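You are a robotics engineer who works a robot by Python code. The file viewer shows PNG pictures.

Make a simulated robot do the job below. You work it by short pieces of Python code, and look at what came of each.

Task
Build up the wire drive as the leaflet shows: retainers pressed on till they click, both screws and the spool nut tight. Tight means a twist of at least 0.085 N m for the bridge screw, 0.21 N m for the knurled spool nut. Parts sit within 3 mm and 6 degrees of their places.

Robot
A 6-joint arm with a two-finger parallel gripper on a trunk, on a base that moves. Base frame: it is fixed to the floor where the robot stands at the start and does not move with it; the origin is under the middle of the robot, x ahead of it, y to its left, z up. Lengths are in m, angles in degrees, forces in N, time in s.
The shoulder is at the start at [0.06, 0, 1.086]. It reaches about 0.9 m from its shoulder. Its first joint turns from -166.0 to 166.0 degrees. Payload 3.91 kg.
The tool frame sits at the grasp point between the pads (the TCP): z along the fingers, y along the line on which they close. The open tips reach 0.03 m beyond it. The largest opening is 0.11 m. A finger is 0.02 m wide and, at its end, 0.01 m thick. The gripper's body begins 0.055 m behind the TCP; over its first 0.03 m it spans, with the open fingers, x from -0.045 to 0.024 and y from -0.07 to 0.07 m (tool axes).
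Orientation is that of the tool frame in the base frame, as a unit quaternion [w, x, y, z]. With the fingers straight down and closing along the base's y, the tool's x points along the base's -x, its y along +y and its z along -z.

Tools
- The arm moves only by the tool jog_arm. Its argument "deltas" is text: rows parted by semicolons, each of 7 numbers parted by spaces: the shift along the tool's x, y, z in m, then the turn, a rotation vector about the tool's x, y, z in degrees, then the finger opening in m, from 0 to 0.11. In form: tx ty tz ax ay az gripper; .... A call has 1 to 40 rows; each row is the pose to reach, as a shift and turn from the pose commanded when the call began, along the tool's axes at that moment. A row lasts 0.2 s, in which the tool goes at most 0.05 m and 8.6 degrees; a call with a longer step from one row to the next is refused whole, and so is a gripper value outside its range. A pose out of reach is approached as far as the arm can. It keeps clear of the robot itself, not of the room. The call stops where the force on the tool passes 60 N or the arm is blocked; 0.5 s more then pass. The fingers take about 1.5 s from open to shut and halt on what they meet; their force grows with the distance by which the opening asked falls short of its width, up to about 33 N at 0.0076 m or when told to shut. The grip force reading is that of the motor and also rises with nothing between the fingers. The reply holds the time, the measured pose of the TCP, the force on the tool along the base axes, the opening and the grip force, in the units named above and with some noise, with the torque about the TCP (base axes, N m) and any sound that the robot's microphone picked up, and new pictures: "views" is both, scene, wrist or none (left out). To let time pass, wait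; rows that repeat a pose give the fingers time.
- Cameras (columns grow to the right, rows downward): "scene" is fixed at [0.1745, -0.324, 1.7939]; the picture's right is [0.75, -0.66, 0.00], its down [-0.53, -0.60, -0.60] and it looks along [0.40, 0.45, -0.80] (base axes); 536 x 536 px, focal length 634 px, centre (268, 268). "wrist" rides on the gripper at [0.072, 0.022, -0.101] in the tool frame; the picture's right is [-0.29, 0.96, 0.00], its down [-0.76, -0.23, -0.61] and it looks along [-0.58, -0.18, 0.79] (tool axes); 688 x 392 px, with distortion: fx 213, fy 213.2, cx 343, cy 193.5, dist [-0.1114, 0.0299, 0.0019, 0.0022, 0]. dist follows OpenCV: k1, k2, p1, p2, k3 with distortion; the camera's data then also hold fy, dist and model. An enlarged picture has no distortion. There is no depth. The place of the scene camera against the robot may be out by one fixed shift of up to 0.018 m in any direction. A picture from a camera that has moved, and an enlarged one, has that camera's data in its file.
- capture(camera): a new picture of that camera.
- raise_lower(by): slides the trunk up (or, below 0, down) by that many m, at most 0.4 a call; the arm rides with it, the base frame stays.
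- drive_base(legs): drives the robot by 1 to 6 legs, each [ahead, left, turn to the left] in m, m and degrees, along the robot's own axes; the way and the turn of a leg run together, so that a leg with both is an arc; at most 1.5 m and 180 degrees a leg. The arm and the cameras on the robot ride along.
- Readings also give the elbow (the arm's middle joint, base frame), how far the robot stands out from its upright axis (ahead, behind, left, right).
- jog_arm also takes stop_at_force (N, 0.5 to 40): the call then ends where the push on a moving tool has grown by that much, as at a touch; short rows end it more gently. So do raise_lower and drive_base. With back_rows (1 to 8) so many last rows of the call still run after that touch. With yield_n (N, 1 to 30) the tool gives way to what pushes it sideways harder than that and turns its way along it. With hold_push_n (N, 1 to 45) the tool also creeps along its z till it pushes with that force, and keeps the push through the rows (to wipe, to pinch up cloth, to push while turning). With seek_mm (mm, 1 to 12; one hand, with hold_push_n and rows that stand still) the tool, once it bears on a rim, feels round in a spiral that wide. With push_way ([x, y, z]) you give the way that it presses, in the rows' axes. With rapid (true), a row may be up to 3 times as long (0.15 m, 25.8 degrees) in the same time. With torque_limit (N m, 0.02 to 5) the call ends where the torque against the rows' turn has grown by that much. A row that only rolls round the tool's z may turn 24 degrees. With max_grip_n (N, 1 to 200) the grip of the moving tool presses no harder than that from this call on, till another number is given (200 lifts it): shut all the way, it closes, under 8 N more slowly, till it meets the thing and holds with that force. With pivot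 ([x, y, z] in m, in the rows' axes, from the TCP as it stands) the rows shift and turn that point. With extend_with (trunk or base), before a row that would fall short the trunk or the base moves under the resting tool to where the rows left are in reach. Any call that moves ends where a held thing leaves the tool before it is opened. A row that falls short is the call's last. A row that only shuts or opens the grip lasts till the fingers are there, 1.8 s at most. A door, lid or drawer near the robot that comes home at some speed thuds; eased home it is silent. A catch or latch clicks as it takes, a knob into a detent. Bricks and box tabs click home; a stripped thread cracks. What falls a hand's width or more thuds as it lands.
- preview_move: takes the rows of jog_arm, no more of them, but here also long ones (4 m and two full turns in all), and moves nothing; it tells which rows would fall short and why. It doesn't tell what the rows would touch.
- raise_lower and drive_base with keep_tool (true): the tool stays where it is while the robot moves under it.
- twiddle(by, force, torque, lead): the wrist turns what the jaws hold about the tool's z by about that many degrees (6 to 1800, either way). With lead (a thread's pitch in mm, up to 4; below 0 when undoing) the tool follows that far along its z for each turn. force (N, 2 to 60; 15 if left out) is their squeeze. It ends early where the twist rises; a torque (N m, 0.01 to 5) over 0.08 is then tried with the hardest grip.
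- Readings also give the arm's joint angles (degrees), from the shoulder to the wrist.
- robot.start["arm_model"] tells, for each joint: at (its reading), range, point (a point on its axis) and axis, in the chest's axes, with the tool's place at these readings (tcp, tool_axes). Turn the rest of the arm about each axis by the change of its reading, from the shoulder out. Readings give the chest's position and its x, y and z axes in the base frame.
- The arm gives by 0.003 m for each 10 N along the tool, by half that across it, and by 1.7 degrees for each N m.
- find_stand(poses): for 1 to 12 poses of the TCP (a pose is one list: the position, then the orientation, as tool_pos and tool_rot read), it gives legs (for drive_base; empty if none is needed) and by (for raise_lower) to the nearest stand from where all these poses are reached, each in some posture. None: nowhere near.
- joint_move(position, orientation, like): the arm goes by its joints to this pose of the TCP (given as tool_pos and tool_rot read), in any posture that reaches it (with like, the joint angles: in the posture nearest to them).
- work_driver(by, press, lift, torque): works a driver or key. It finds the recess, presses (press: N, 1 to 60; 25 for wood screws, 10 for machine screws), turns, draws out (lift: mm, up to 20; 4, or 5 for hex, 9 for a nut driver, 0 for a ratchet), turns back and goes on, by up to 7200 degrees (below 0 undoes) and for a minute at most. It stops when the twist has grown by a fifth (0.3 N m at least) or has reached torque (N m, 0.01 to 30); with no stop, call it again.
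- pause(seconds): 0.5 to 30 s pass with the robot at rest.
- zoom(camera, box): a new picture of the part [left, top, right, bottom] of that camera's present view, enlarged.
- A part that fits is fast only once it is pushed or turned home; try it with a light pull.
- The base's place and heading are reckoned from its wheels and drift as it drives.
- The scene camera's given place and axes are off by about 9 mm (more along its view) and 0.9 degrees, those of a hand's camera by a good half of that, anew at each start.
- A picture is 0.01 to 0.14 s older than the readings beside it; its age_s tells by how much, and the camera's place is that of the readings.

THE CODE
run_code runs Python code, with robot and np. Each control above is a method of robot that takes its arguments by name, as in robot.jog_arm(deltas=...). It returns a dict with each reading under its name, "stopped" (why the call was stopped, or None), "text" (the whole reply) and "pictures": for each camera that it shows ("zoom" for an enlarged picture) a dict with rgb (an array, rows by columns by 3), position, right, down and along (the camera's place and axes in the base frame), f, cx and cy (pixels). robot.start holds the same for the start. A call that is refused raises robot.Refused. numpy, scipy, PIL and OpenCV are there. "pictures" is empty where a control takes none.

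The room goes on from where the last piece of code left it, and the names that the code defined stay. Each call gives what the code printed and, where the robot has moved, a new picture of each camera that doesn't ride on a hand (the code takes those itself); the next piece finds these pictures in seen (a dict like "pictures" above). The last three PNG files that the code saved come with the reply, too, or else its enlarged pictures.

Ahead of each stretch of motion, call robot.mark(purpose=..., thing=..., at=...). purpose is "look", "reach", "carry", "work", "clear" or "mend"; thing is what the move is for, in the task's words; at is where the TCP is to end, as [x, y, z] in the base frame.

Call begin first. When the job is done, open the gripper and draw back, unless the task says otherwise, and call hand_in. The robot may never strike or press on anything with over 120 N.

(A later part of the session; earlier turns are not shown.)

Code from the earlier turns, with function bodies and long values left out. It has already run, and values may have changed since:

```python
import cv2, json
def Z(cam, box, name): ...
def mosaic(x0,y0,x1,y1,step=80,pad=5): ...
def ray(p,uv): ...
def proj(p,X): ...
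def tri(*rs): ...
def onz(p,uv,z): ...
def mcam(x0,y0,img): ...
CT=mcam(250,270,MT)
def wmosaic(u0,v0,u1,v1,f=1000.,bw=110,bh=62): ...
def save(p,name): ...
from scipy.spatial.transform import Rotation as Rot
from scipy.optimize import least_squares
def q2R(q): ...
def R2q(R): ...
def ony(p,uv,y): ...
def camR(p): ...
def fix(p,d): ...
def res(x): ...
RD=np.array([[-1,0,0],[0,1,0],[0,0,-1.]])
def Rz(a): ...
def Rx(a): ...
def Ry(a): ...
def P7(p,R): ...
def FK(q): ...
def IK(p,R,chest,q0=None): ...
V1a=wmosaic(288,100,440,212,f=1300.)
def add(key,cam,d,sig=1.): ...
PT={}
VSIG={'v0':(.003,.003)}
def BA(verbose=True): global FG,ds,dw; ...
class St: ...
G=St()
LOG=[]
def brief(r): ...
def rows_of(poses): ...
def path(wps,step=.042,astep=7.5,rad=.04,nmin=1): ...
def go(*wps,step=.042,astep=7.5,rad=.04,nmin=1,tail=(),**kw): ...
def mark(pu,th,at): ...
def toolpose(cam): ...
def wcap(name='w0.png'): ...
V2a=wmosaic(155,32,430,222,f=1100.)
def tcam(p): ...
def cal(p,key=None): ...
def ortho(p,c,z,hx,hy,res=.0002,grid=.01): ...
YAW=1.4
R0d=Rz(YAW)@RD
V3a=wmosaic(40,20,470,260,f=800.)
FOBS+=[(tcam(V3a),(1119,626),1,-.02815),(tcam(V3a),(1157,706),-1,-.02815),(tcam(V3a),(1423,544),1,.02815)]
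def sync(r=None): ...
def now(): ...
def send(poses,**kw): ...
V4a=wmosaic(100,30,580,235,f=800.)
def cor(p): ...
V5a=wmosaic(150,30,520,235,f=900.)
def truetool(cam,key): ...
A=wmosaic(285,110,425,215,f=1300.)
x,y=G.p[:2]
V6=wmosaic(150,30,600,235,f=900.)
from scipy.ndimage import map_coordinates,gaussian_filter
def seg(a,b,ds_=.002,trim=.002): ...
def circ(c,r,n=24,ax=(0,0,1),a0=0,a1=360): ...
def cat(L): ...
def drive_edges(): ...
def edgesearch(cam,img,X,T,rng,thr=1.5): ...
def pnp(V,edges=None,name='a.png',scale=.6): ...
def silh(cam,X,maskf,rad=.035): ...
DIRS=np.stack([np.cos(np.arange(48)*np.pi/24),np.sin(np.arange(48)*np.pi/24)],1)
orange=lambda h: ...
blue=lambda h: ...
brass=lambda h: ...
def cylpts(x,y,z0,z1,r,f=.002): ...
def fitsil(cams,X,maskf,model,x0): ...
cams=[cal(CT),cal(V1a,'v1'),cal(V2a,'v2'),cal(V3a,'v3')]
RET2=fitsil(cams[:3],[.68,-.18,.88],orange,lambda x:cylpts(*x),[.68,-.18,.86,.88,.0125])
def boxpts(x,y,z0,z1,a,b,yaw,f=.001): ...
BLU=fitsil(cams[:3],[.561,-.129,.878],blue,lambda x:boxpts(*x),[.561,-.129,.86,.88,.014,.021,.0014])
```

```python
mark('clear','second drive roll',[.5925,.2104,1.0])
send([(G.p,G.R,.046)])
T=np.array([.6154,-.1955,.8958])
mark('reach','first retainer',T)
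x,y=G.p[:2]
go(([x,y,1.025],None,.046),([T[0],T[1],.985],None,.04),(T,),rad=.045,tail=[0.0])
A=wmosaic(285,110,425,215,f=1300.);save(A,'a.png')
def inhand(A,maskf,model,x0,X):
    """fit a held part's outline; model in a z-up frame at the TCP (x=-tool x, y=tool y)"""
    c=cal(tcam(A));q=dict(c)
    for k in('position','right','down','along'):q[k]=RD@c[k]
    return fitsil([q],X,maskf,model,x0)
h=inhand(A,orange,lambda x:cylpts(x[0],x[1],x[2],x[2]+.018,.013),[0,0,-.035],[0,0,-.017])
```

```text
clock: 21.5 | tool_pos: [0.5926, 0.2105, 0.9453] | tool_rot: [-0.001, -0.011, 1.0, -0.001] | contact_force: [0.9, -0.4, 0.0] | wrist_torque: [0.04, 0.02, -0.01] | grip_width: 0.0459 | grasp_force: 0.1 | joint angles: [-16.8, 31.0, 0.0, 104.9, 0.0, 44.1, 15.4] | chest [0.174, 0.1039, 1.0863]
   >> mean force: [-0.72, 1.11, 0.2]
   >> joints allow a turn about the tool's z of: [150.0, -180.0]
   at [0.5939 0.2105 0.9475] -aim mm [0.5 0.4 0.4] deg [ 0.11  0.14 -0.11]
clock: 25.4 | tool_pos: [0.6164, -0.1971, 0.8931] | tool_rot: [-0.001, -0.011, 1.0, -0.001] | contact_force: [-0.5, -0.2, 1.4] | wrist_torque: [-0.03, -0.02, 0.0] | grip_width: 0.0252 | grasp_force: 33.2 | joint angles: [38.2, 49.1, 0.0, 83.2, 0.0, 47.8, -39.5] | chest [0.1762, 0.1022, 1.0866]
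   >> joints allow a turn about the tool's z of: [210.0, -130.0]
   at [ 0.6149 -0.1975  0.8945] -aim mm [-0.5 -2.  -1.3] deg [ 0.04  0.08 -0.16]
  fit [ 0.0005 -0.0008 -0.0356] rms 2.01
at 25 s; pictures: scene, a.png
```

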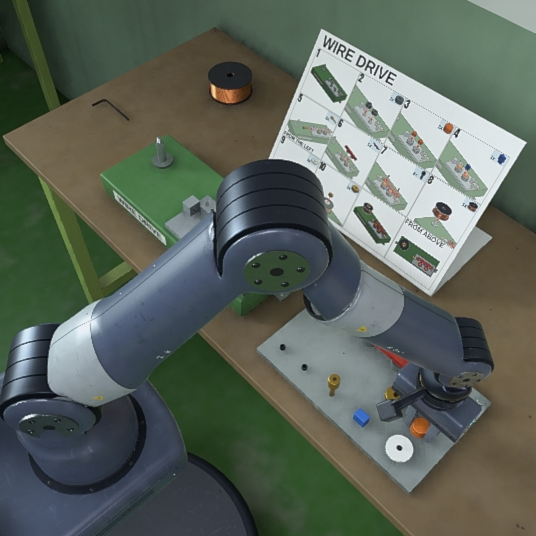

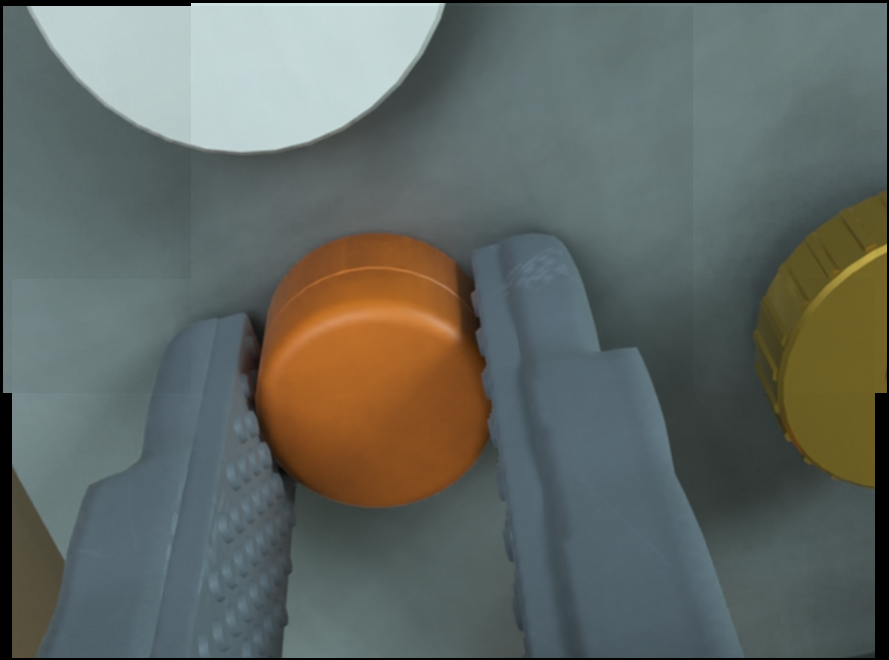

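```python
h=inhand(A,orange,lambda x:cylpts(x[0],x[1],-.034,-.016,x[2]),[0,0,.013],[0,0,-.017])
mark('carry','first retainer',[.5911,.2746,.978])
x,y=G.p[:2]
T=np.array([.5922,.2742,.979])
go(([x,y,.985],),([T[0],T[1],1.025],),(T,),rad=.05)
V=wmosaic(150,30,600,235,f=900.);c=pnp(V)
A=wmosaic(285,110,425,215,f=1300.)
h=inhand(A,orange,lambda x:cylpts(x[0],x[1],-.034,-.016,x[2]),[0,0,.013],[0,0,-.017])
```

```text
fit [-0.0004 -0.0005  0.0128] rms 1.97
clock: 29.0 | tool_pos: [0.5918, 0.2747, 0.9774] | tool_rot: [-0.002, -0.012, 1.0, 0.0] | contact_force: [0.1, -0.3, -0.8] | wrist_torque: [0.0, 0.0, 0.02] | grip_width: 0.0249 | grasp_force: 32.5 | joint angles: [-25.7, 29.6, 0.0, 99.4, 0.1, 51.1, 24.3] | chest [0.1758, 0.1022, 1.086]
   >> joints allow a turn about the tool's z of: [140.0, -190.0]
   at [0.5918 0.2748 0.9789] -aim mm [-0.4  0.6 -0.1] deg [ 0.1   0.12 -0.1 ]
pnp inliers 220 / 261 rms 0.48 tcp [0.5924 0.275  0.978 ] -aim [ 0.16  0.82 -0.99] rot-aim [ 0.1   0.13 -0.11] -reading [ 0.6  0.2 -0.9]
  fit [-0.0005 -0.0004  0.0128] rms 1.98
at 29 s; pictures: scene, a.png
```

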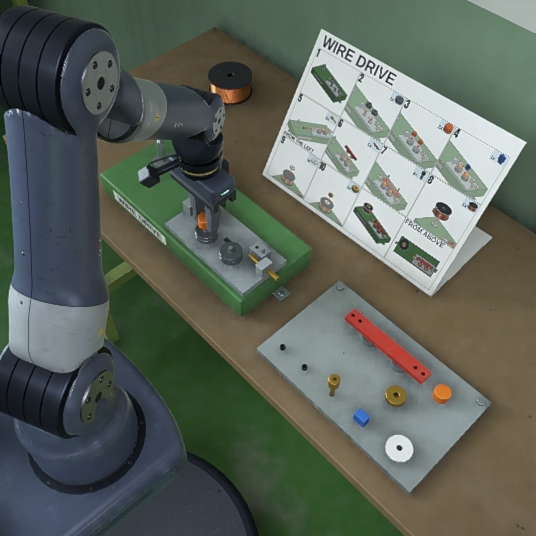

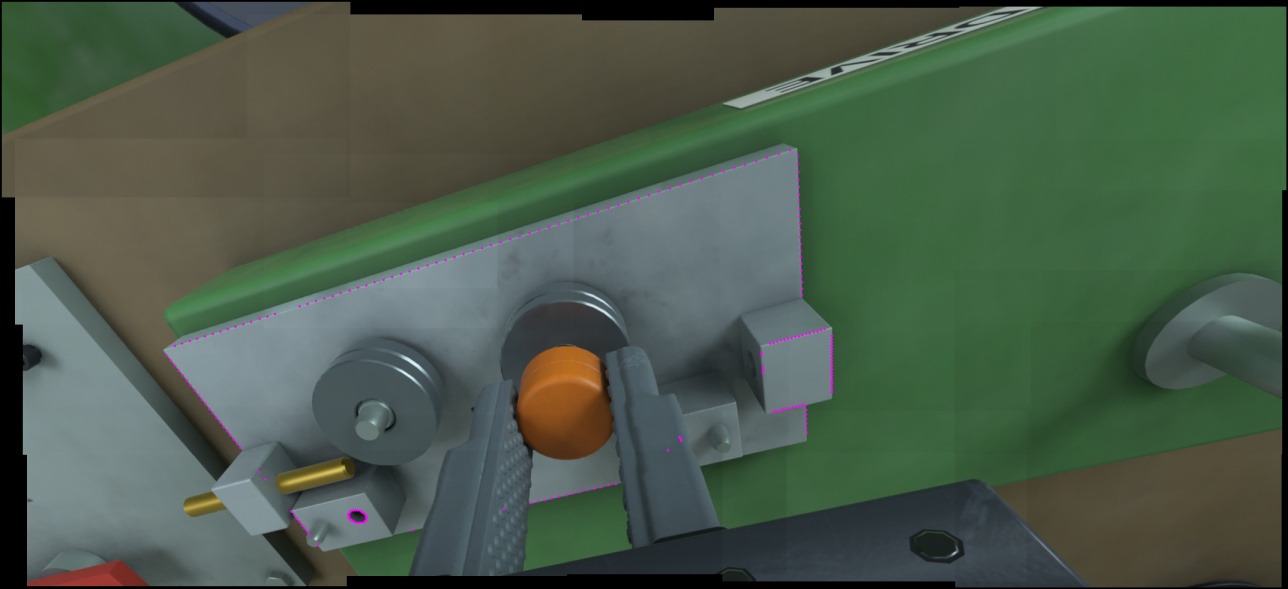

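```python
mark('work','first retainer',[.5916,.2748,.964])
go((cor([.5916,.2748,.975]),),(cor([.5916,.2748,.9565]),),step=.003,rad=.001,stop_at_force=25)
SG=Z('scene',[160,180,250,270],'c.png')
V=wmosaic(150,30,600,235,f=900.);c=pnp(V)
```

```text
clock: 31.0 | tool_pos: [0.5921, 0.2739, 0.9644] | tool_rot: [-0.001, -0.012, 1.0, 0.0] | contact_force: [-0.3, 0.6, 20.9] | wrist_torque: [-0.05, 0.12, 0.01] | grip_width: 0.0249 | grasp_force: 32.5 | joint angles: [-25.8, 31.3, 0.0, 100.1, 0.0, 48.6, 24.4] | chest [0.1755, 0.1039, 1.0864]
   >> joints allow a turn about the tool's z of: [140.0, -190.0]
   >> heard: snap
   at [0.5931 0.2758 0.9648] -aim mm [1.6 1.8 7.3] deg [ 0.13 -0.1  -0.07]
pnp inliers 145 / 173 rms 0.28 tcp [0.594  0.2748 0.9646] -aim [2.51 0.85 7.16] rot-aim [ 0.11 -0.1  -0.05] -reading [ 0.9 -1.  -0.1]
at 31 s; pictures: scene, c.png, a.png
```

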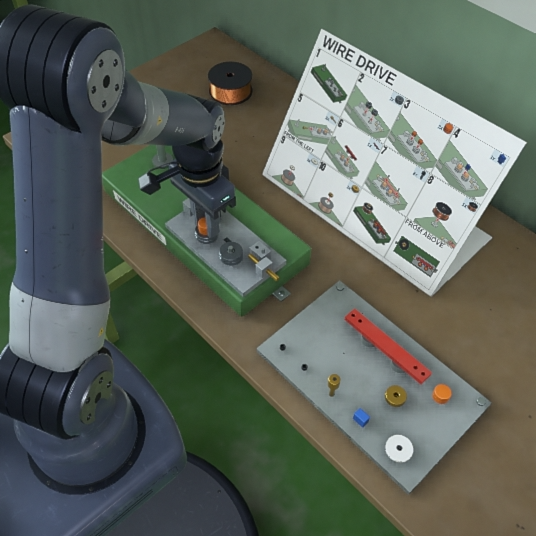

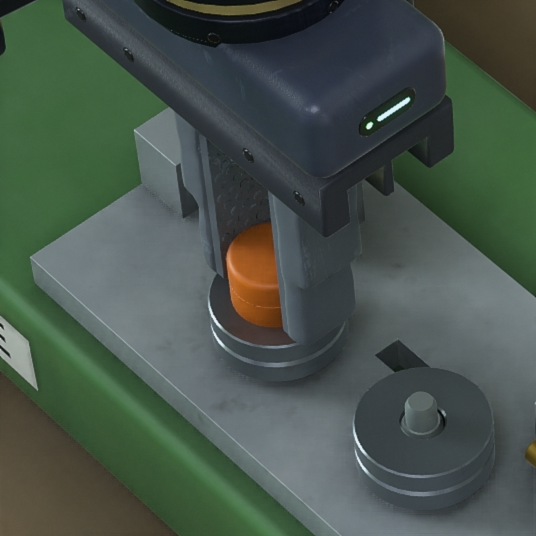

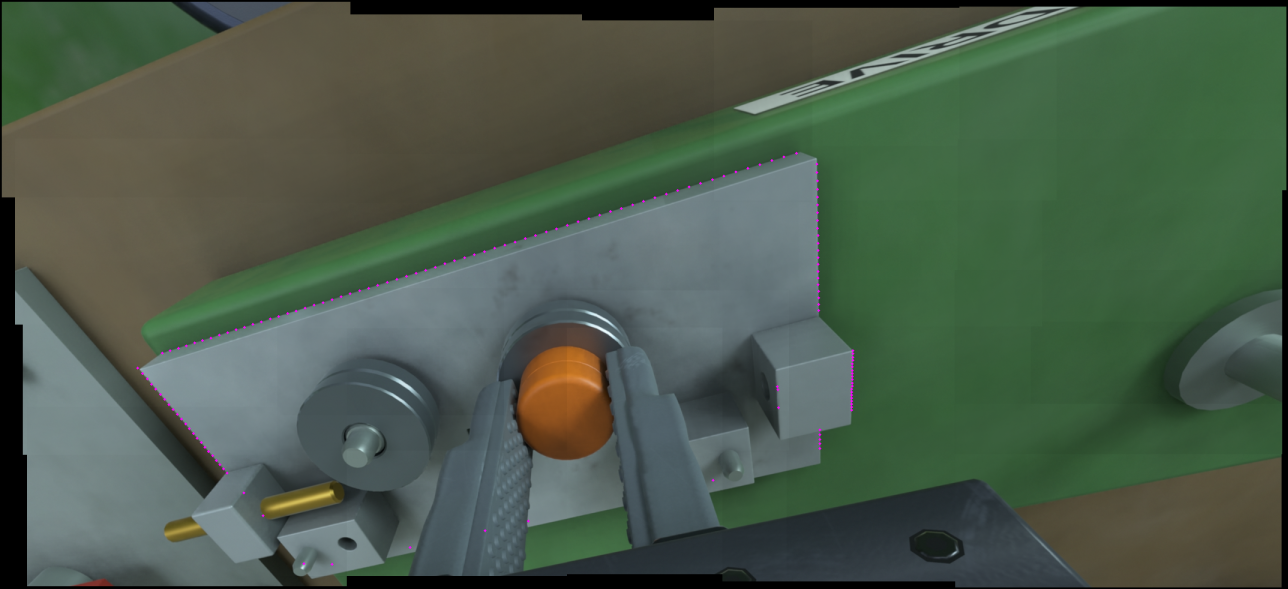

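```python
def pnp(V,edges=None,name='a.png',scale=.6,span=.003):
    X,T=edges or drive_edges();img=gaussian_filter(V['rgb'].astype(np.float32),(1,1,0));c0=cal(V)
    gy,gx=np.gradient(gaussian_filter(img,(1,1,0)),axis=(0,1))
    uv=proj(c0,X);t=proj(c0,X+T*1e-4)-uv;t/=np.linalg.norm(t,axis=1)[:,None];best=(-1,None);C=camR(c0);Hh,Ww=img.shape[:2]
    rg=np.arange(-span,span+1e-9,.0003)
    for dz in np.arange(-span,span+1e-9,.0005):
        D=np.stack([*np.meshgrid(rg,rg),np.full((len(rg),)*2,dz)],-1).reshape(-1,3)
        q=np.round(proj(c0,X[None]-D[:,None])).astype(int);ins=(q[...,0]>=0)&(q[...,0]<Ww)&(q[...,1]>=0)&(q[...,1]<Hh)
        u=q[...,0].clip(0,Ww-1);v=q[...,1].clip(0,Hh-1)
        sc=(np.minimum(np.linalg.norm(-gx[v,u]*t[None,:,1,None]+gy[v,u]*t[None,:,0,None],axis=2),5)*ins).sum(1)
        if sc.max()>best[0]:best=(sc.max(),D[sc.argmax()])
    d=np.r_[0,0,0,C.T@best[1]]
    for rng,fs in((6,1.5),(4,.7),(3,.5)):
        m,n,ok=edgesearch(fix(c0,d),img,X,T,rng)
        for it in range(6):
            e=((proj(fix(c0,d),X)-m)*n).sum(1);wt=ok/np.sqrt(1+(e/fs)**2)
            d=least_squares(lambda d:np.r_[((proj(fix(c0,d),X)-m)*n).sum(1)*wt/2.5,d[:3]/.001,d[3:]/.002],d,x_scale=.001).x
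    e=((proj(fix(c0,d),X)-m)*n).sum(1);inl=ok&(abs(e)<1.2);c=fix(c0,d)
    Tc=cal(tcam(V));R=camR(c)@camR(Tc).T;p=c['position']-R@Tc['position']
    print('pnp inliers',inl.sum(),'/',ok.sum(),'rms',e[inl].std().round(2),'tcp',p,'-aim',((p-G.p)*1000).round(2),'rot-aim',Rot.from_matrix(R@G.R.T).as_rotvec(degrees=True).round(2),'-reading',((p-toolpose(V)[0])*1000).round(1))
    G.mp,G.mR=p,R
    if name:
        im=V['rgb'].copy()
        for q,k in zip(proj(c,X),inl):
            if k:cv2.circle(im,(int(round(q[0])),int(round(q[1]))),2,(255,0,255),-1)
        save(cv2.resize(im,None,fx=scale,fy=scale,interpolation=cv2.INTER_AREA),name)
    return c
c=pnp(V,name=None)
go((G.p+[0,0,.0090],),step=.006)
V=wmosaic(150,30,600,235,f=900.);c=pnp(V)
```

```text
pnp inliers 186 / 247 rms 0.31 tcp [0.5915 0.2748 0.9646] -aim [0.03 0.81 7.1 ] rot-aim [ 0.1  -0.09 -0.06] -reading [-1.6 -1.  -0.2]
clock: 32.1 | tool_pos: [0.5922, 0.2739, 0.9644] | tool_rot: [-0.001, -0.011, 1.0, 0.0] | contact_force: [0.2, 0.8, -4.3] | wrist_torque: [0.02, -0.13, 0.02] | grip_width: 0.0249 | grasp_force: 32.6 | joint angles: [-25.8, 31.1, 0.0, 100.2, 0.1, 48.8, 24.4] | chest [0.1754, 0.1035, 1.0862]
   >> joints allow a turn about the tool's z of: [140.0, -190.0]
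   at [0.5932 0.2759 0.9647] -aim mm [ 1.7  1.9 -1.8] deg [ 0.12  0.02 -0.08]
pnp inliers 197 / 248 rms 0.39 tcp [0.5916 0.2749 0.9645] -aim [ 0.14  0.9  -1.99] rot-aim [ 0.11  0.03 -0.08] -reading [-1.6 -1.  -0.2]
at 32 s; pictures: scene, a.png
```

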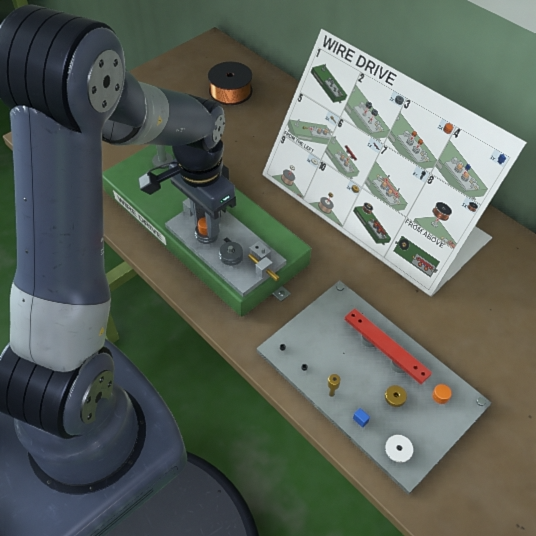

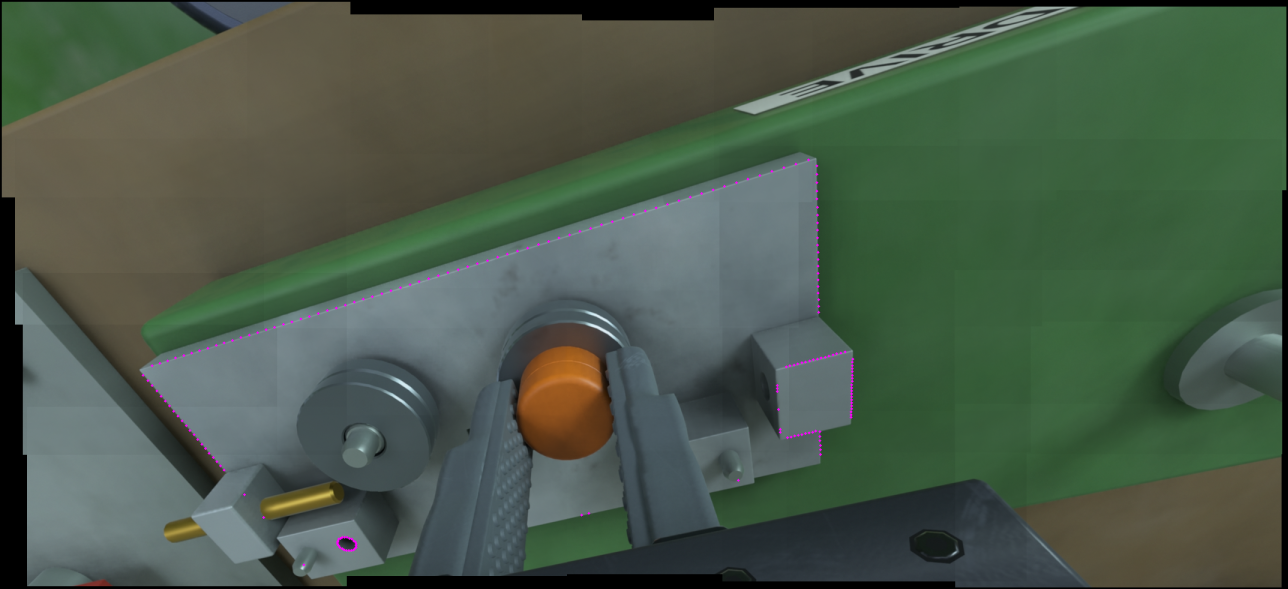

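```python
R90d=Rz(90+YAW)@RD
mark('clear','first retainer',[.5916,.2748,1.0])
send([(G.p,G.R,.036)])
T=np.array([.6833,-.1840,.8955])
mark('reach','second retainer',T)
x,y=G.p[:2]
go(([x,y,1.03],None,.04),([T[0],T[1],1.0],R90d,.04),(T+[0,0,.03],),rad=.04)
V7=wmosaic(230,10,640,235,f=900.);save(V7,'a.png');print(V7['rgb'].shape)
for n in ('washer','nut','inlet','br3','br4','traycorner','tray2'):print(n,proj(cal(V7),PT[n]).round(1))
```

```text
clock: 33.1 | tool_pos: [0.5912, 0.2754, 0.964] | tool_rot: [-0.001, -0.012, 1.0, -0.001] | contact_force: [-0.5, 0.6, -0.5] | wrist_torque: [-0.02, 0.0, -0.03] | grip_width: 0.0358 | grasp_force: 0.1 | joint angles: [-25.8, 31.0, 0.0, 100.1, 0.0, 48.9, 24.4] | chest [0.1752, 0.1035, 1.0864]
   >> mean force: [0.27, 0.03, -0.72]
   >> joints allow a turn about the tool's z of: [140.0, -190.0]
   at [0.5921 0.2738 0.9655] -aim mm [ 0.6 -0.1 -1. ] deg [-0.04  0.08 -0.03]
clock: 37.6 | tool_pos: [0.683, -0.1849, 0.9241] | tool_rot: [-0.001, 0.714, -0.7, -0.001] | contact_force: [0.7, -0.2, 0.1] | wrist_torque: [0.01, 0.01, 0.02] | grip_width: 0.0401 | grasp_force: 0.1 | joint angles: [32.7, 51.2, 0.0, 71.8, 0.2, 57.1, -123.9] | chest [0.1759, 0.1019, 1.0849]
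   >> joints allow a turn about the tool's z of: [290.0, -40.0]
   at [ 0.6824 -0.1846  0.926 ] -aim mm [-0.9 -0.6  0.5] deg [ 0.15  0.08 -0.31]
(1067, 1947, 3)
washer [1261.2  429.4]
nut [897.5 820.6]
inlet [1297.  1123.1]
br3 [658.  936.9]
br4 [640.9 882.2]
traycorner [1550.5  -81.5]
tray2 [181.  407.9]
at 38 s; pictures: scene, a.png
```

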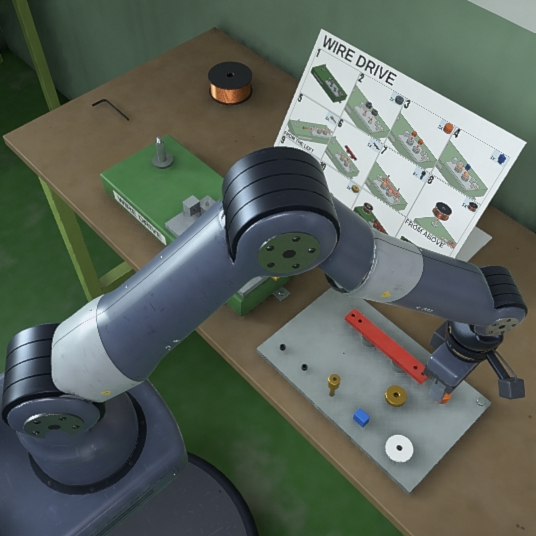

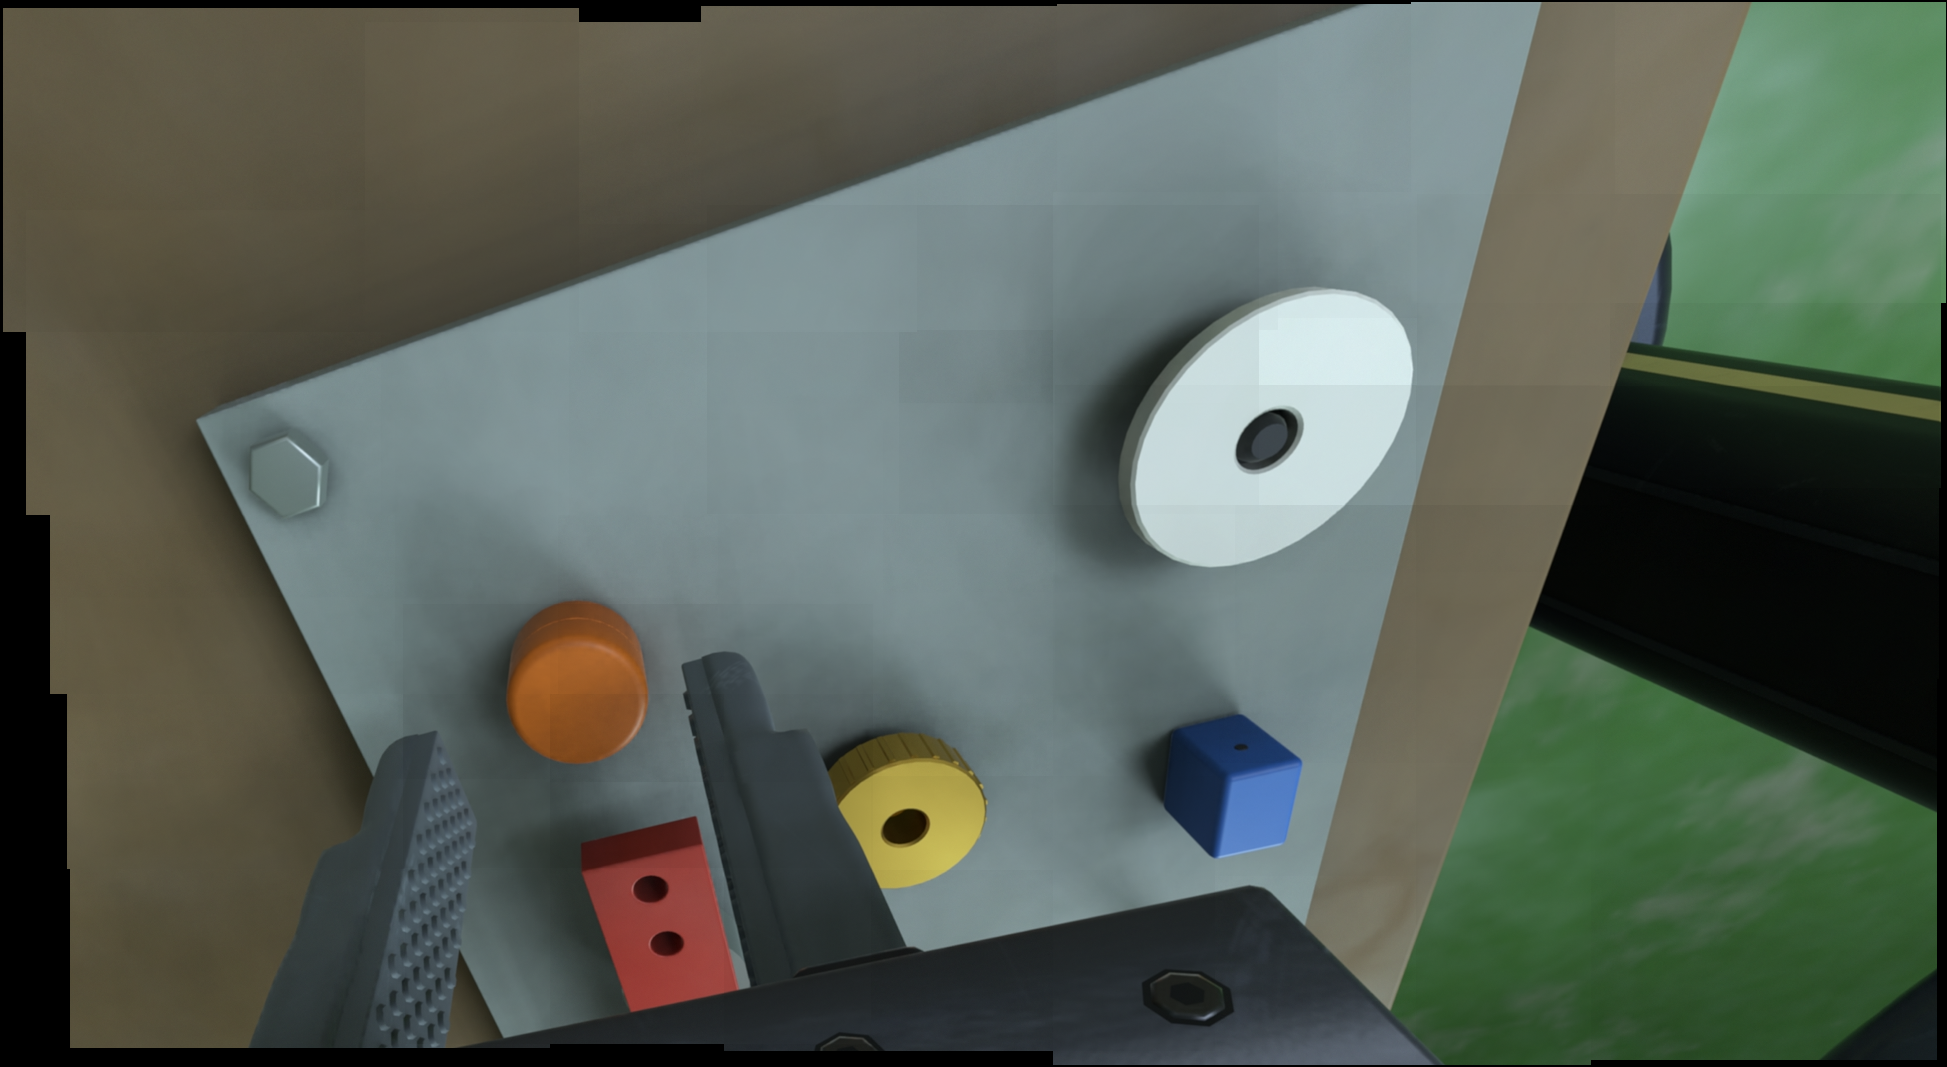

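```python
add('v7',V7,dict(washer=(1269,440),nut=(905,828),br3=(666.5,943.5),br4=(650.5,889),tray2=(196.5,420)),1.2);VSIG['v7']=(.001,.0008)
FOBS+=[(tcam(V7),(437,731),1,-.02005),(tcam(V7),(477,824),-1,-.02005),(tcam(V7),(681,663),1,.02005)]
BA()
p,R=truetool(V7,'v7');print(p,(p-G.p)*1000);G.mp=p
cams=[cal(CT),cal(V1a,'v1'),cal(V2a,'v2'),cal(V7,'v7')]
RET2=fitsil(cams,[.68,-.18,.88],orange,lambda x:cylpts(*x),RET2)
BLU=fitsil(cams,[.561,-.129,.878],blue,lambda x:boxpts(*x),BLU)
```

```text
cost 36.27842864329065 238 ds [-0.132   0.5715  0.4104] [0.0114 0.0014 0.0275] dw [ 0.4911  0.055  -0.3766] [-0.0015  0.0013  0.0004] sd [0.0002 0.0007 0.0009] FG [0.0095 0.0299]
v0 [ 0.    0.04 -0.04] [2.7 3.  0.3]
v1 [0.02 0.04 0.01] [ 0.6 -0.2 -0.1]
v2 [-0.   -0.    0.01] [ 0.1 -0.5  0.7]
v3 [ 0.   -0.    0.02] [-0.1  0.1  0. ]
v4 [-0.01  0.01 -0.05] [ 0.4  0.  -0.8]
v5 [ 0.   -0.03  0.02] [-0.6  0.1 -0.3]
v7 [ 0.01 -0.01 -0.  ] [-0.7 -0.6 -0.4]
br1 [ 0.6751 -0.0006  0.888 ] [0.5 0.4 1.2]
br2 [ 0.6754 -0.0156  0.888 ] [0.6 0.4 1.2]
br3 [ 0.6772 -0.1314  0.888 ] [0.6 0.5 1.2]
br4 [ 0.6775 -0.1464  0.888 ] [0.6 0.5 1.2]
holeL [0.6265 0.3014 0.9322] [0.6 0.6 1.2]
holeR [0.6289 0.1854 0.9322] [0.5 0.4 1.2]
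inA [0.5979 0.3505 0.934 ] [0.6 0.6 1.2]
inB [0.5984 0.3309 0.934 ] [0.6 0.6 1.2]
inC [0.622  0.3314 0.934 ] [0.6 0.6 1.2]
inD [0.6215 0.3511 0.934 ] [0.7 0.6 1.2]
inhole [0.6101 0.3307 0.9226] [0.8 1.2 1.5]
inlet [ 0.5591 -0.0682  0.9118] [0.5 0.4 1.2]
nut [ 0.6254 -0.1394  0.8769] [0.6 0.5 1.2]
plateBL [0.6546 0.3518 0.91  ] [0.7 0.6 1.1]
plateBR [0.6592 0.1442 0.91  ] [0.6 0.5 1.1]
plateFL [0.555  0.3496 0.91  ] [0.6 0.6 1.1]
plateFR [0.5597 0.1419 0.9099] [0.4 0.4 1.1]
roll1 [0.6216 0.0383 0.8765] [0.5 0.4 1.2]
roll2 [ 0.6179 -0.0392  0.8765] [0.5 0.4 1.2]
screw1 [0.5565 0.0417 0.8693] [0.4 0.4 1.2]
screw2 [ 0.5576 -0.0082  0.8693] [0.5 0.4 1.2]
shaftL [0.5908 0.2745 0.9392] [0.5 0.5 1.1]
shaftR [0.5922 0.2105 0.9392] [0.5 0.4 1.1]
slot1 [0.6077 0.2514 0.91  ] [0.6 0.5 1.1]
slot2 [0.6164 0.2516 0.91  ] [0.6 0.5 1.1]
slot3 [0.6167 0.2349 0.91  ] [0.6 0.5 1.1]
slot4 [0.6078 0.2346 0.91  ] [0.6 0.5 1.1]
spool [0.929  0.6153 0.8945] [3.7 4.4 3.2]
stud [0.6518 0.4905 0.9602] [1.3 2.1 1.8]
tray2 [ 0.7325 -0.2439  0.8607] [0.8 0.6 1.2]
tray3 [0.7252 0.0752 0.8607] [0.7 0.5 1.2]
tray4 [0.5261 0.0711 0.8607] [0.4 0.4 1.2]
traycorner [ 0.533  -0.2482  0.8607] [0.7 0.6 1.2]
washer [ 0.5663 -0.1975  0.874 ] [0.6 0.5 1.2]
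[ 0.6829 -0.1855  0.9259] [-0.4472 -1.5428  0.3732]
  fit [ 0.6821 -0.1845  0.8615  0.8793  0.0128] rms 0.87
  fit [ 0.5603 -0.1281  0.8613  0.8807  0.0137  0.0205  0.0014] rms 0.53
at 38 s; pictures: none, as the robot has not moved
```

```python
go((cor([.6821,-.1845,.8955]),),step=.025,tail=[0.0])
assert 0.022<G.last['grip_width']<0.028
mark('carry','second retainer',[.5922,.2105,.978])
x,y=G.p[:2]
T=np.array([.5925,.2100,.979])
go(([x,y,.995],),([T[0],T[1],1.03],),(T,),rad=.045)
V=wmosaic(150,30,520,235,f=900.);c=pnp(V,scale=.7)
A=wmosaic(285,110,425,215,f=1300.)
h=inhand(A,orange,lambda x:cylpts(x[0],x[1],-.0342,-.0162,x[2]),[0,0,.013],[0,0,-.017])
```

```text
clock: 39.4 | tool_pos: [0.6809, -0.1834, 0.8931] | tool_rot: [-0.001, 0.717, -0.697, -0.002] | contact_force: [-0.6, 0.4, 0.5] | wrist_torque: [0.05, -0.01, 0.02] | grip_width: 0.025 | grasp_force: 33.2 | joint angles: [32.7, 54.2, 0.0, 72.2, 0.2, 53.7, -124.4] | chest [0.1759, 0.102, 1.0849]
   >> joints allow a turn about the tool's z of: [290.0, -40.0]
   at [ 0.6822 -0.1839  0.8939] -aim mm [-0.4 -1.  -1.2] deg [0.19 0.09 0.31]
clock: 43.6 | tool_pos: [0.5928, 0.2096, 0.9786] | tool_rot: [-0.001, 0.717, -0.697, -0.002] | contact_force: [0.0, 0.2, -0.9] | wrist_torque: [0.0, 0.0, -0.02] | grip_width: 0.025 | grasp_force: 33.0 | joint angles: [-16.6, 26.7, 0.0, 103.9, 0.3, 49.3, -75.2] | chest [0.1748, 0.1019, 1.0869]
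   >> joints allow a turn about the tool's z of: [240.0, -90.0]
   at [0.5919 0.2105 0.9787] -aim mm [-0.6  0.5 -0.3] deg [-0.    0.24  0.28]
pnp inliers 137 / 150 rms 0.32 tcp [0.5933 0.209  0.9781] -aim [ 0.83 -0.97 -0.94] rot-aim [-0.    0.23  0.25] -reading [ 1.5 -1.5 -0.7]
  fit [-0.0004 -0.0004  0.0126] rms 2.73
at 44 s; pictures: scene, a.png
```

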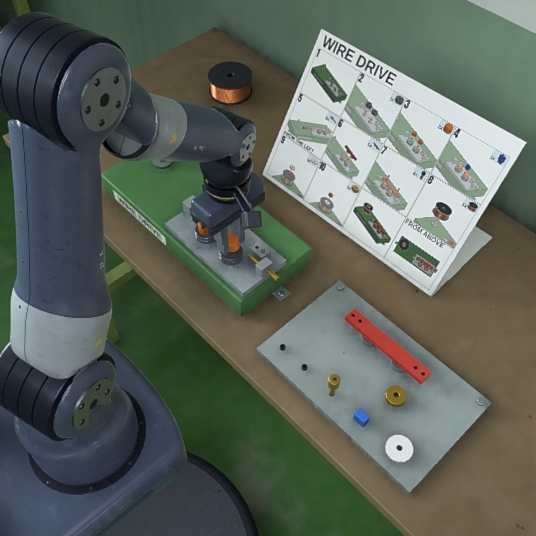

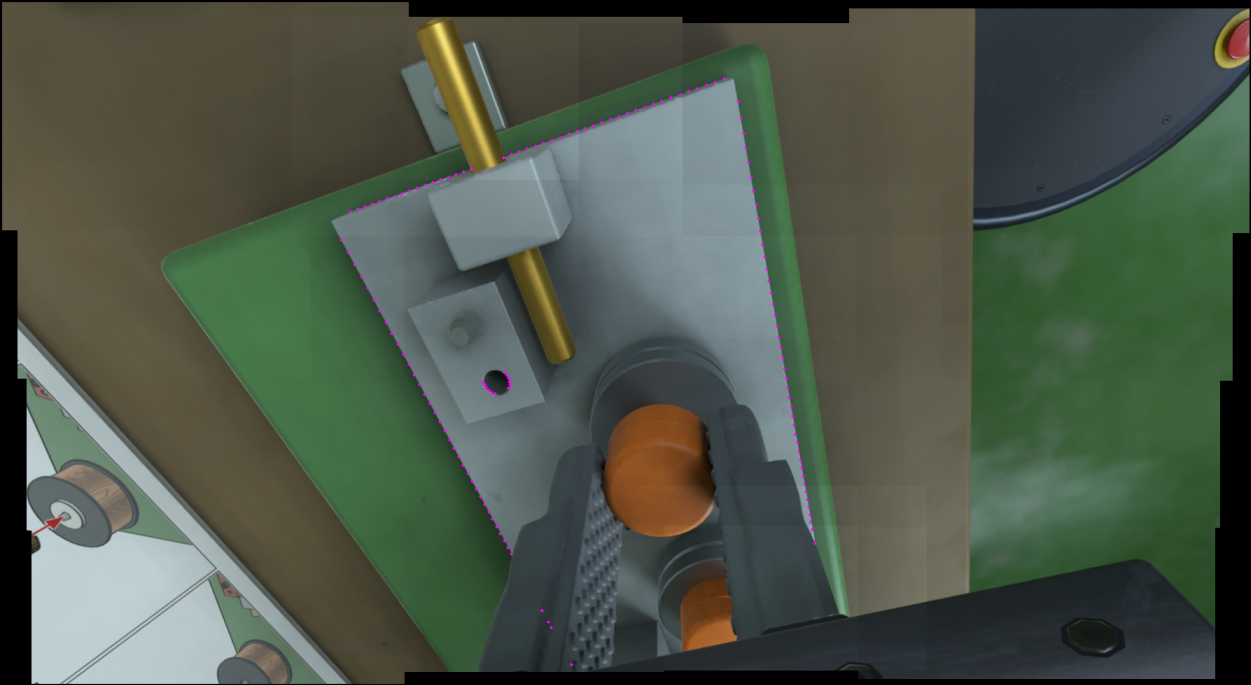

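```python
V8=V;c8=c
mark('work','second retainer',[.5919,.2109,.964])
r=go((cor([.5919,.2109,.976]),),(cor([.5919,.2109,.9565]),),step=.003,rad=.001,stop_at_force=25)
if 'snap' in r['text'] and not r['stopped']:
    go((G.p+[0,0,.0090],),step=.006)
V=wmosaic(150,30,520,235,f=900.);c=pnp(V,scale=.5)
SG=Z('scene',[180,195,270,285],'c.png')
```

```text
clock: 45.9 | tool_pos: [0.5915, 0.2122, 0.9643] | tool_rot: [-0.002, 0.717, -0.697, -0.001] | contact_force: [-2.0, -0.7, 24.8] | wrist_torque: [-0.07, 0.13, -0.02] | grip_width: 0.025 | grasp_force: 32.6 | joint angles: [-17.0, 28.5, 0.0, 104.5, 0.3, 46.8, -74.9] | chest [0.1747, 0.1031, 1.086]
   >> joints allow a turn about the tool's z of: [240.0, -90.0]
   >> heard: snap
   at [0.5915 0.212  0.9647] -aim mm [0.4 0.1 7.3] deg [ 0.16 -0.1   0.25]
clock: 46.9 | tool_pos: [0.5915, 0.2121, 0.9643] | tool_rot: [-0.003, 0.717, -0.697, -0.001] | contact_force: [2.0, 2.8, -3.1] | wrist_torque: [0.09, -0.03, 0.01] | grip_width: 0.025 | grasp_force: 33.1 | joint angles: [-16.9, 28.2, 0.0, 104.8, 0.4, 46.8, -75.0] | chest [0.1761, 0.104, 1.0857]
   >> joints allow a turn about the tool's z of: [240.0, -90.0]
   at [0.5914 0.2119 0.9648] -aim mm [ 0.3  0.  -1.6] deg [ 0.21 -0.08  0.28]
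pnp inliers 145 / 148 rms 0.32 tcp [0.592  0.2108 0.9648] -aim [ 0.92 -1.08 -1.65] rot-aim [ 0.21 -0.07  0.28] -reading [ 0.6 -1.1 -0. ]
at 47 s; pictures: scene, a.png, c.png
```

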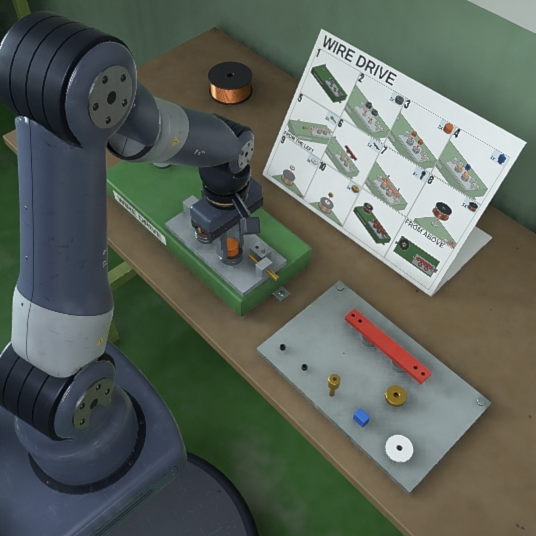

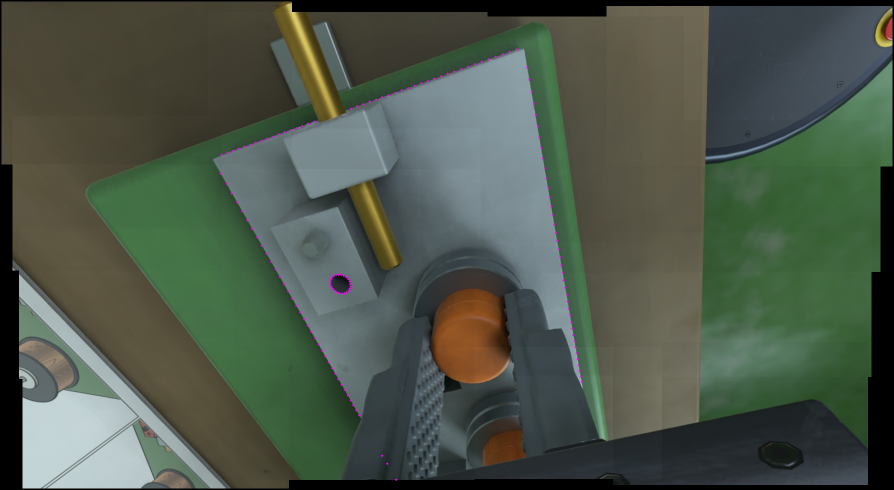

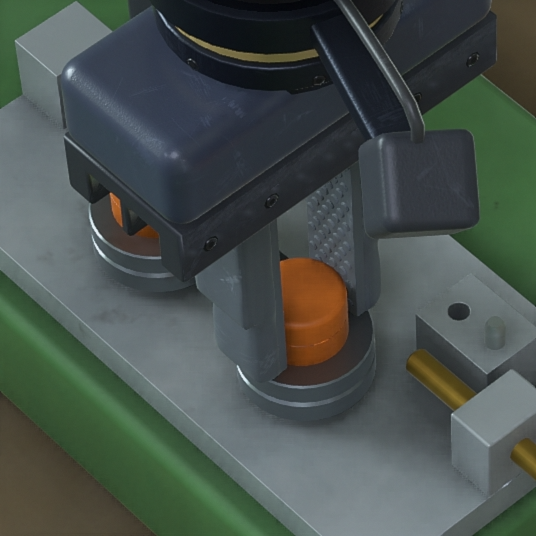

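```python
mark('clear','second retainer',[.592,.211,1.0])
send([(G.p,G.R,.033)])
R90c=Rz(90+YAW-.25)@RD
T=np.array([.5604,-.1267,.8965])
mark('reach','blue guide block',T)
x,y=G.p[:2]
go(([x,y,1.035],None,.033),([T[0],T[1],1.0],R90c,.028),(T,),rad=.04,tail=[0.0])
V9=wmosaic(150,10,470,235,f=900.);save(V9,'a.png')
```

```text
clock: 48.0 | tool_pos: [0.5912, 0.212, 0.9646] | tool_rot: [-0.002, 0.717, -0.697, 0.0] | contact_force: [-0.9, -0.7, 0.2] | wrist_torque: [0.02, 0.03, -0.03] | grip_width: 0.0328 | grasp_force: 0.0 | joint angles: [-17.0, 28.2, 0.0, 104.7, 0.3, 46.9, -74.9] | chest [0.1759, 0.1038, 1.086]
   >> mean force: [0.06, 0.25, -0.69]
   >> joints allow a turn about the tool's z of: [240.0, -90.0]
   at [0.5924 0.2112 0.966 ] -aim mm [ 1.4 -0.7 -0.5] deg [0.23 0.02 0.21]
clock: 52.3 | tool_pos: [0.5599, -0.1266, 0.896] | tool_rot: [0.0, 0.715, -0.699, -0.003] | contact_force: [0.6, -0.6, 2.0] | wrist_torque: [-0.01, -0.01, -0.03] | grip_width: 0.0129 | grasp_force: 32.9 | joint angles: [35.3, 40.3, 0.0, 101.4, 0.2, 38.4, -126.6] | chest [0.1747, 0.1014, 1.0875]
   >> joints allow a turn about the tool's z of: [300.0, -40.0]
   at [ 0.5585 -0.1267  0.897 ] -aim mm [-1.9  0.   0.5] deg [0.19 0.1  0.15]
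at 52 s; pictures: scene, a.png
```

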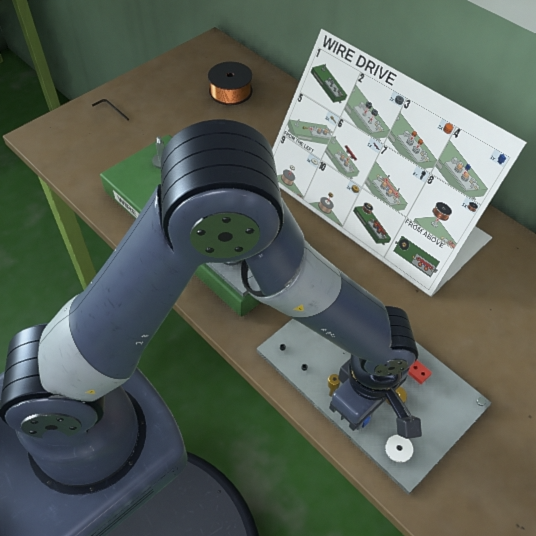

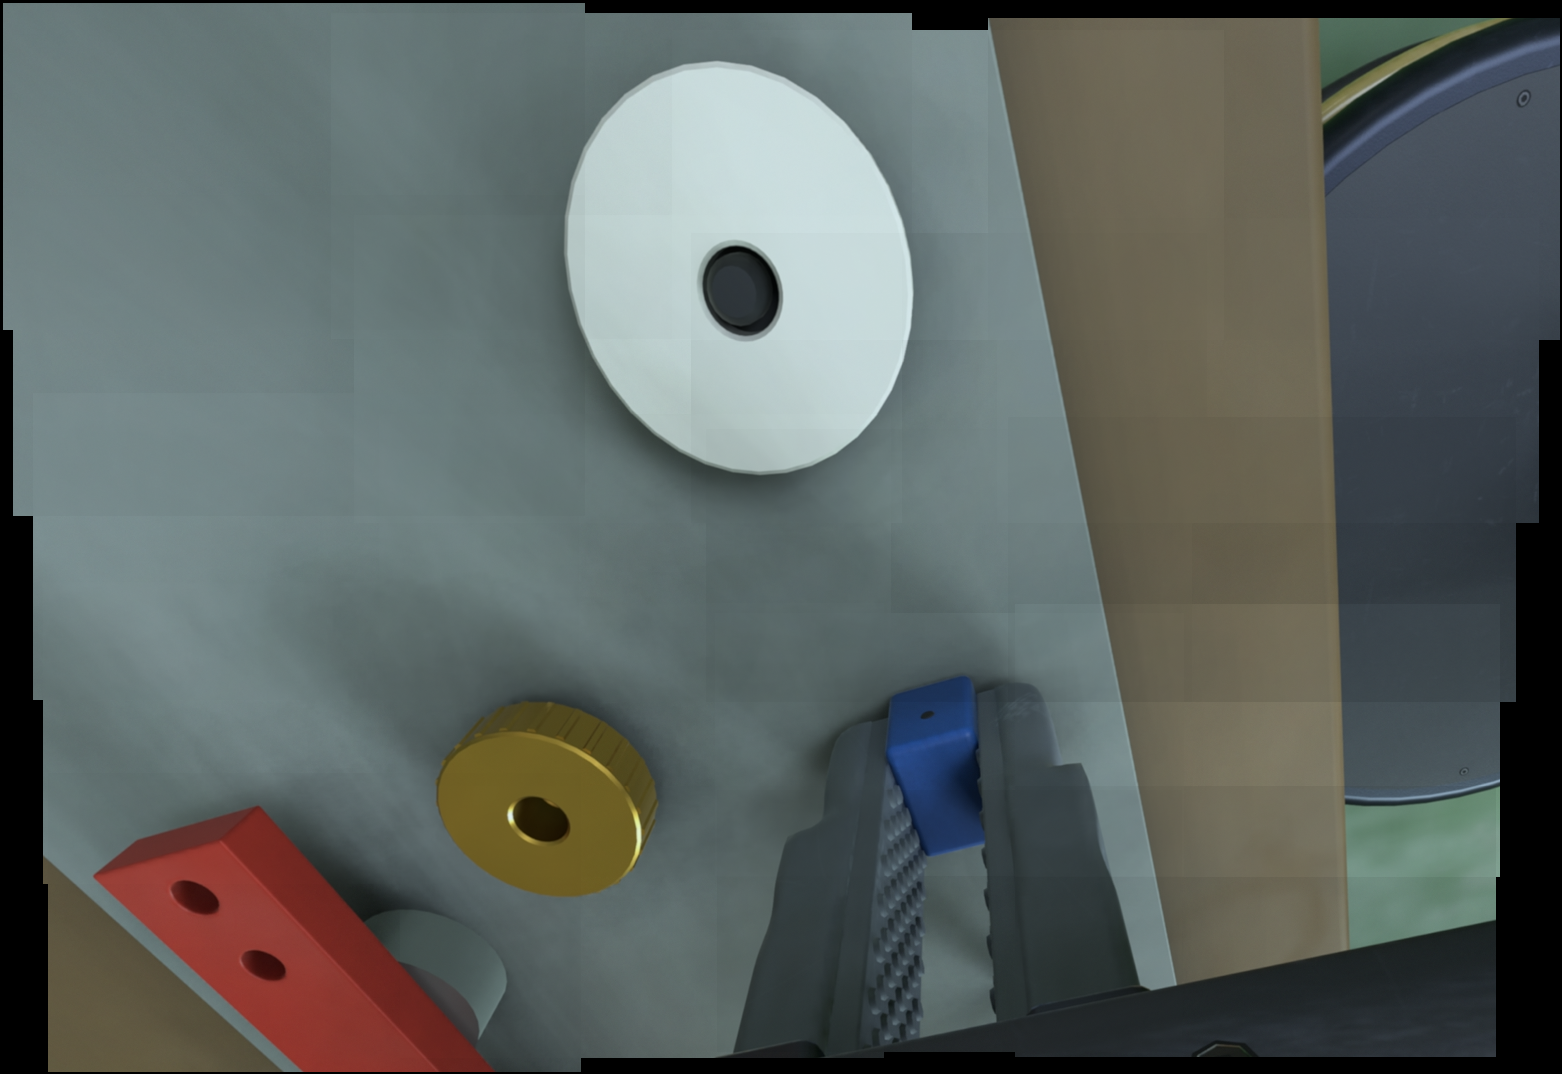

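```python
def ppnp(V,pts):
    c0=cal(V);X=np.array([PT[n] for n in pts]);U=np.array(list(pts.values()),float)
    s=least_squares(lambda d:np.r_[(proj(fix(c0,d),X)-U).ravel()/1.,d[:3]/.001,d[3:]/.002],np.zeros(6),x_scale=.001)
    c=fix(c0,s.x);Tc=cal(tcam(V));R=camR(c)@camR(Tc).T;p=c['position']-R@Tc['position']
    print('ppnp res',s.fun[:-6].round(1),'tcp',p,'-aim',((p-G.p)*1000).round(2),'-reading',((p-toolpose(V)[0])*1000).round(1));G.mp,G.mR=p,R
    return c
c9=ppnp(V9,dict(washer=(741,290.5),nut=(538,819.5),br4=(195,897.5),br3=(263,965.5)))
hb=RD@G.mR.T@(BLU[:3]-G.mp);print(hb)
A=wmosaic(285,110,425,215,f=1300.)
h0=inhand(A,blue,lambda x:boxpts(x[0],x[1],hb[2],hb[2]+.0194,.013,.0205,.09),[0,0],[0,0,-.017])
SL=np.mean([PT['slot%d'%i] for i in(1,2,3,4)],0);print(SL)
mark('carry','blue guide block',[SL[0],SL[1],.945])
x,y=G.p[:2]
T=np.array([SL[0]-.0008,SL[1]+.001-hb[0],.967])
go(([x,y,1.015],),([T[0],T[1],1.035],),(T,),rad=.04)
V10=wmosaic(150,10,520,235,f=900.);c10=pnp(V10,scale=.7)
A=wmosaic(285,110,425,215,f=1300.);save(A,'b.png')
h=inhand(A,blue,lambda x:boxpts(x[0],x[1],hb[2],hb[2]+.0194,.013,.0205,.09),[0,0],[0,0,-.017])
SG=Z('scene',[180,190,270,280],'c.png')
```

```text
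ppnp res [ 0.2  0.6  1.3  0.9 -1.1 -0.7 -0.6 -1. ] tcp [ 0.56   -0.128   0.8969] -aim [-0.43 -1.3   0.37] -reading [ 1.5 -1.3 -0.1]
[-0.0002 -0.0004 -0.0356]
  fit [-0.0009 -0.0007] rms 6.72
[0.6122 0.2431 0.91  ]
clock: 56.3 | tool_pos: [0.6101, 0.245, 0.9662] | tool_rot: [0.0, 0.715, -0.699, -0.001] | contact_force: [-0.7, 0.0, -0.3] | wrist_torque: [-0.04, 0.02, 0.0] | grip_width: 0.0129 | grasp_force: 32.5 | joint angles: [-20.6, 31.5, 0.0, 99.0, 0.1, 49.4, -70.7] | chest [0.1757, 0.104, 1.0861]
   >> joints allow a turn about the tool's z of: [240.0, -100.0]
   at [0.6117 0.2437 0.9669] -aim mm [ 0.3 -0.6 -0.1] deg [0.03 0.01 0.06]
pnp inliers 145 / 166 rms 0.24 tcp [0.6116 0.2429 0.9662] -aim [ 0.28 -1.44 -0.77] rot-aim [0.03 0.01 0.05] -reading [-0.  -0.8 -0.7]
  fit [-0.0016 -0.0006] rms 7.51
at 56 s; pictures: scene, a.png, b.png, c.png
```

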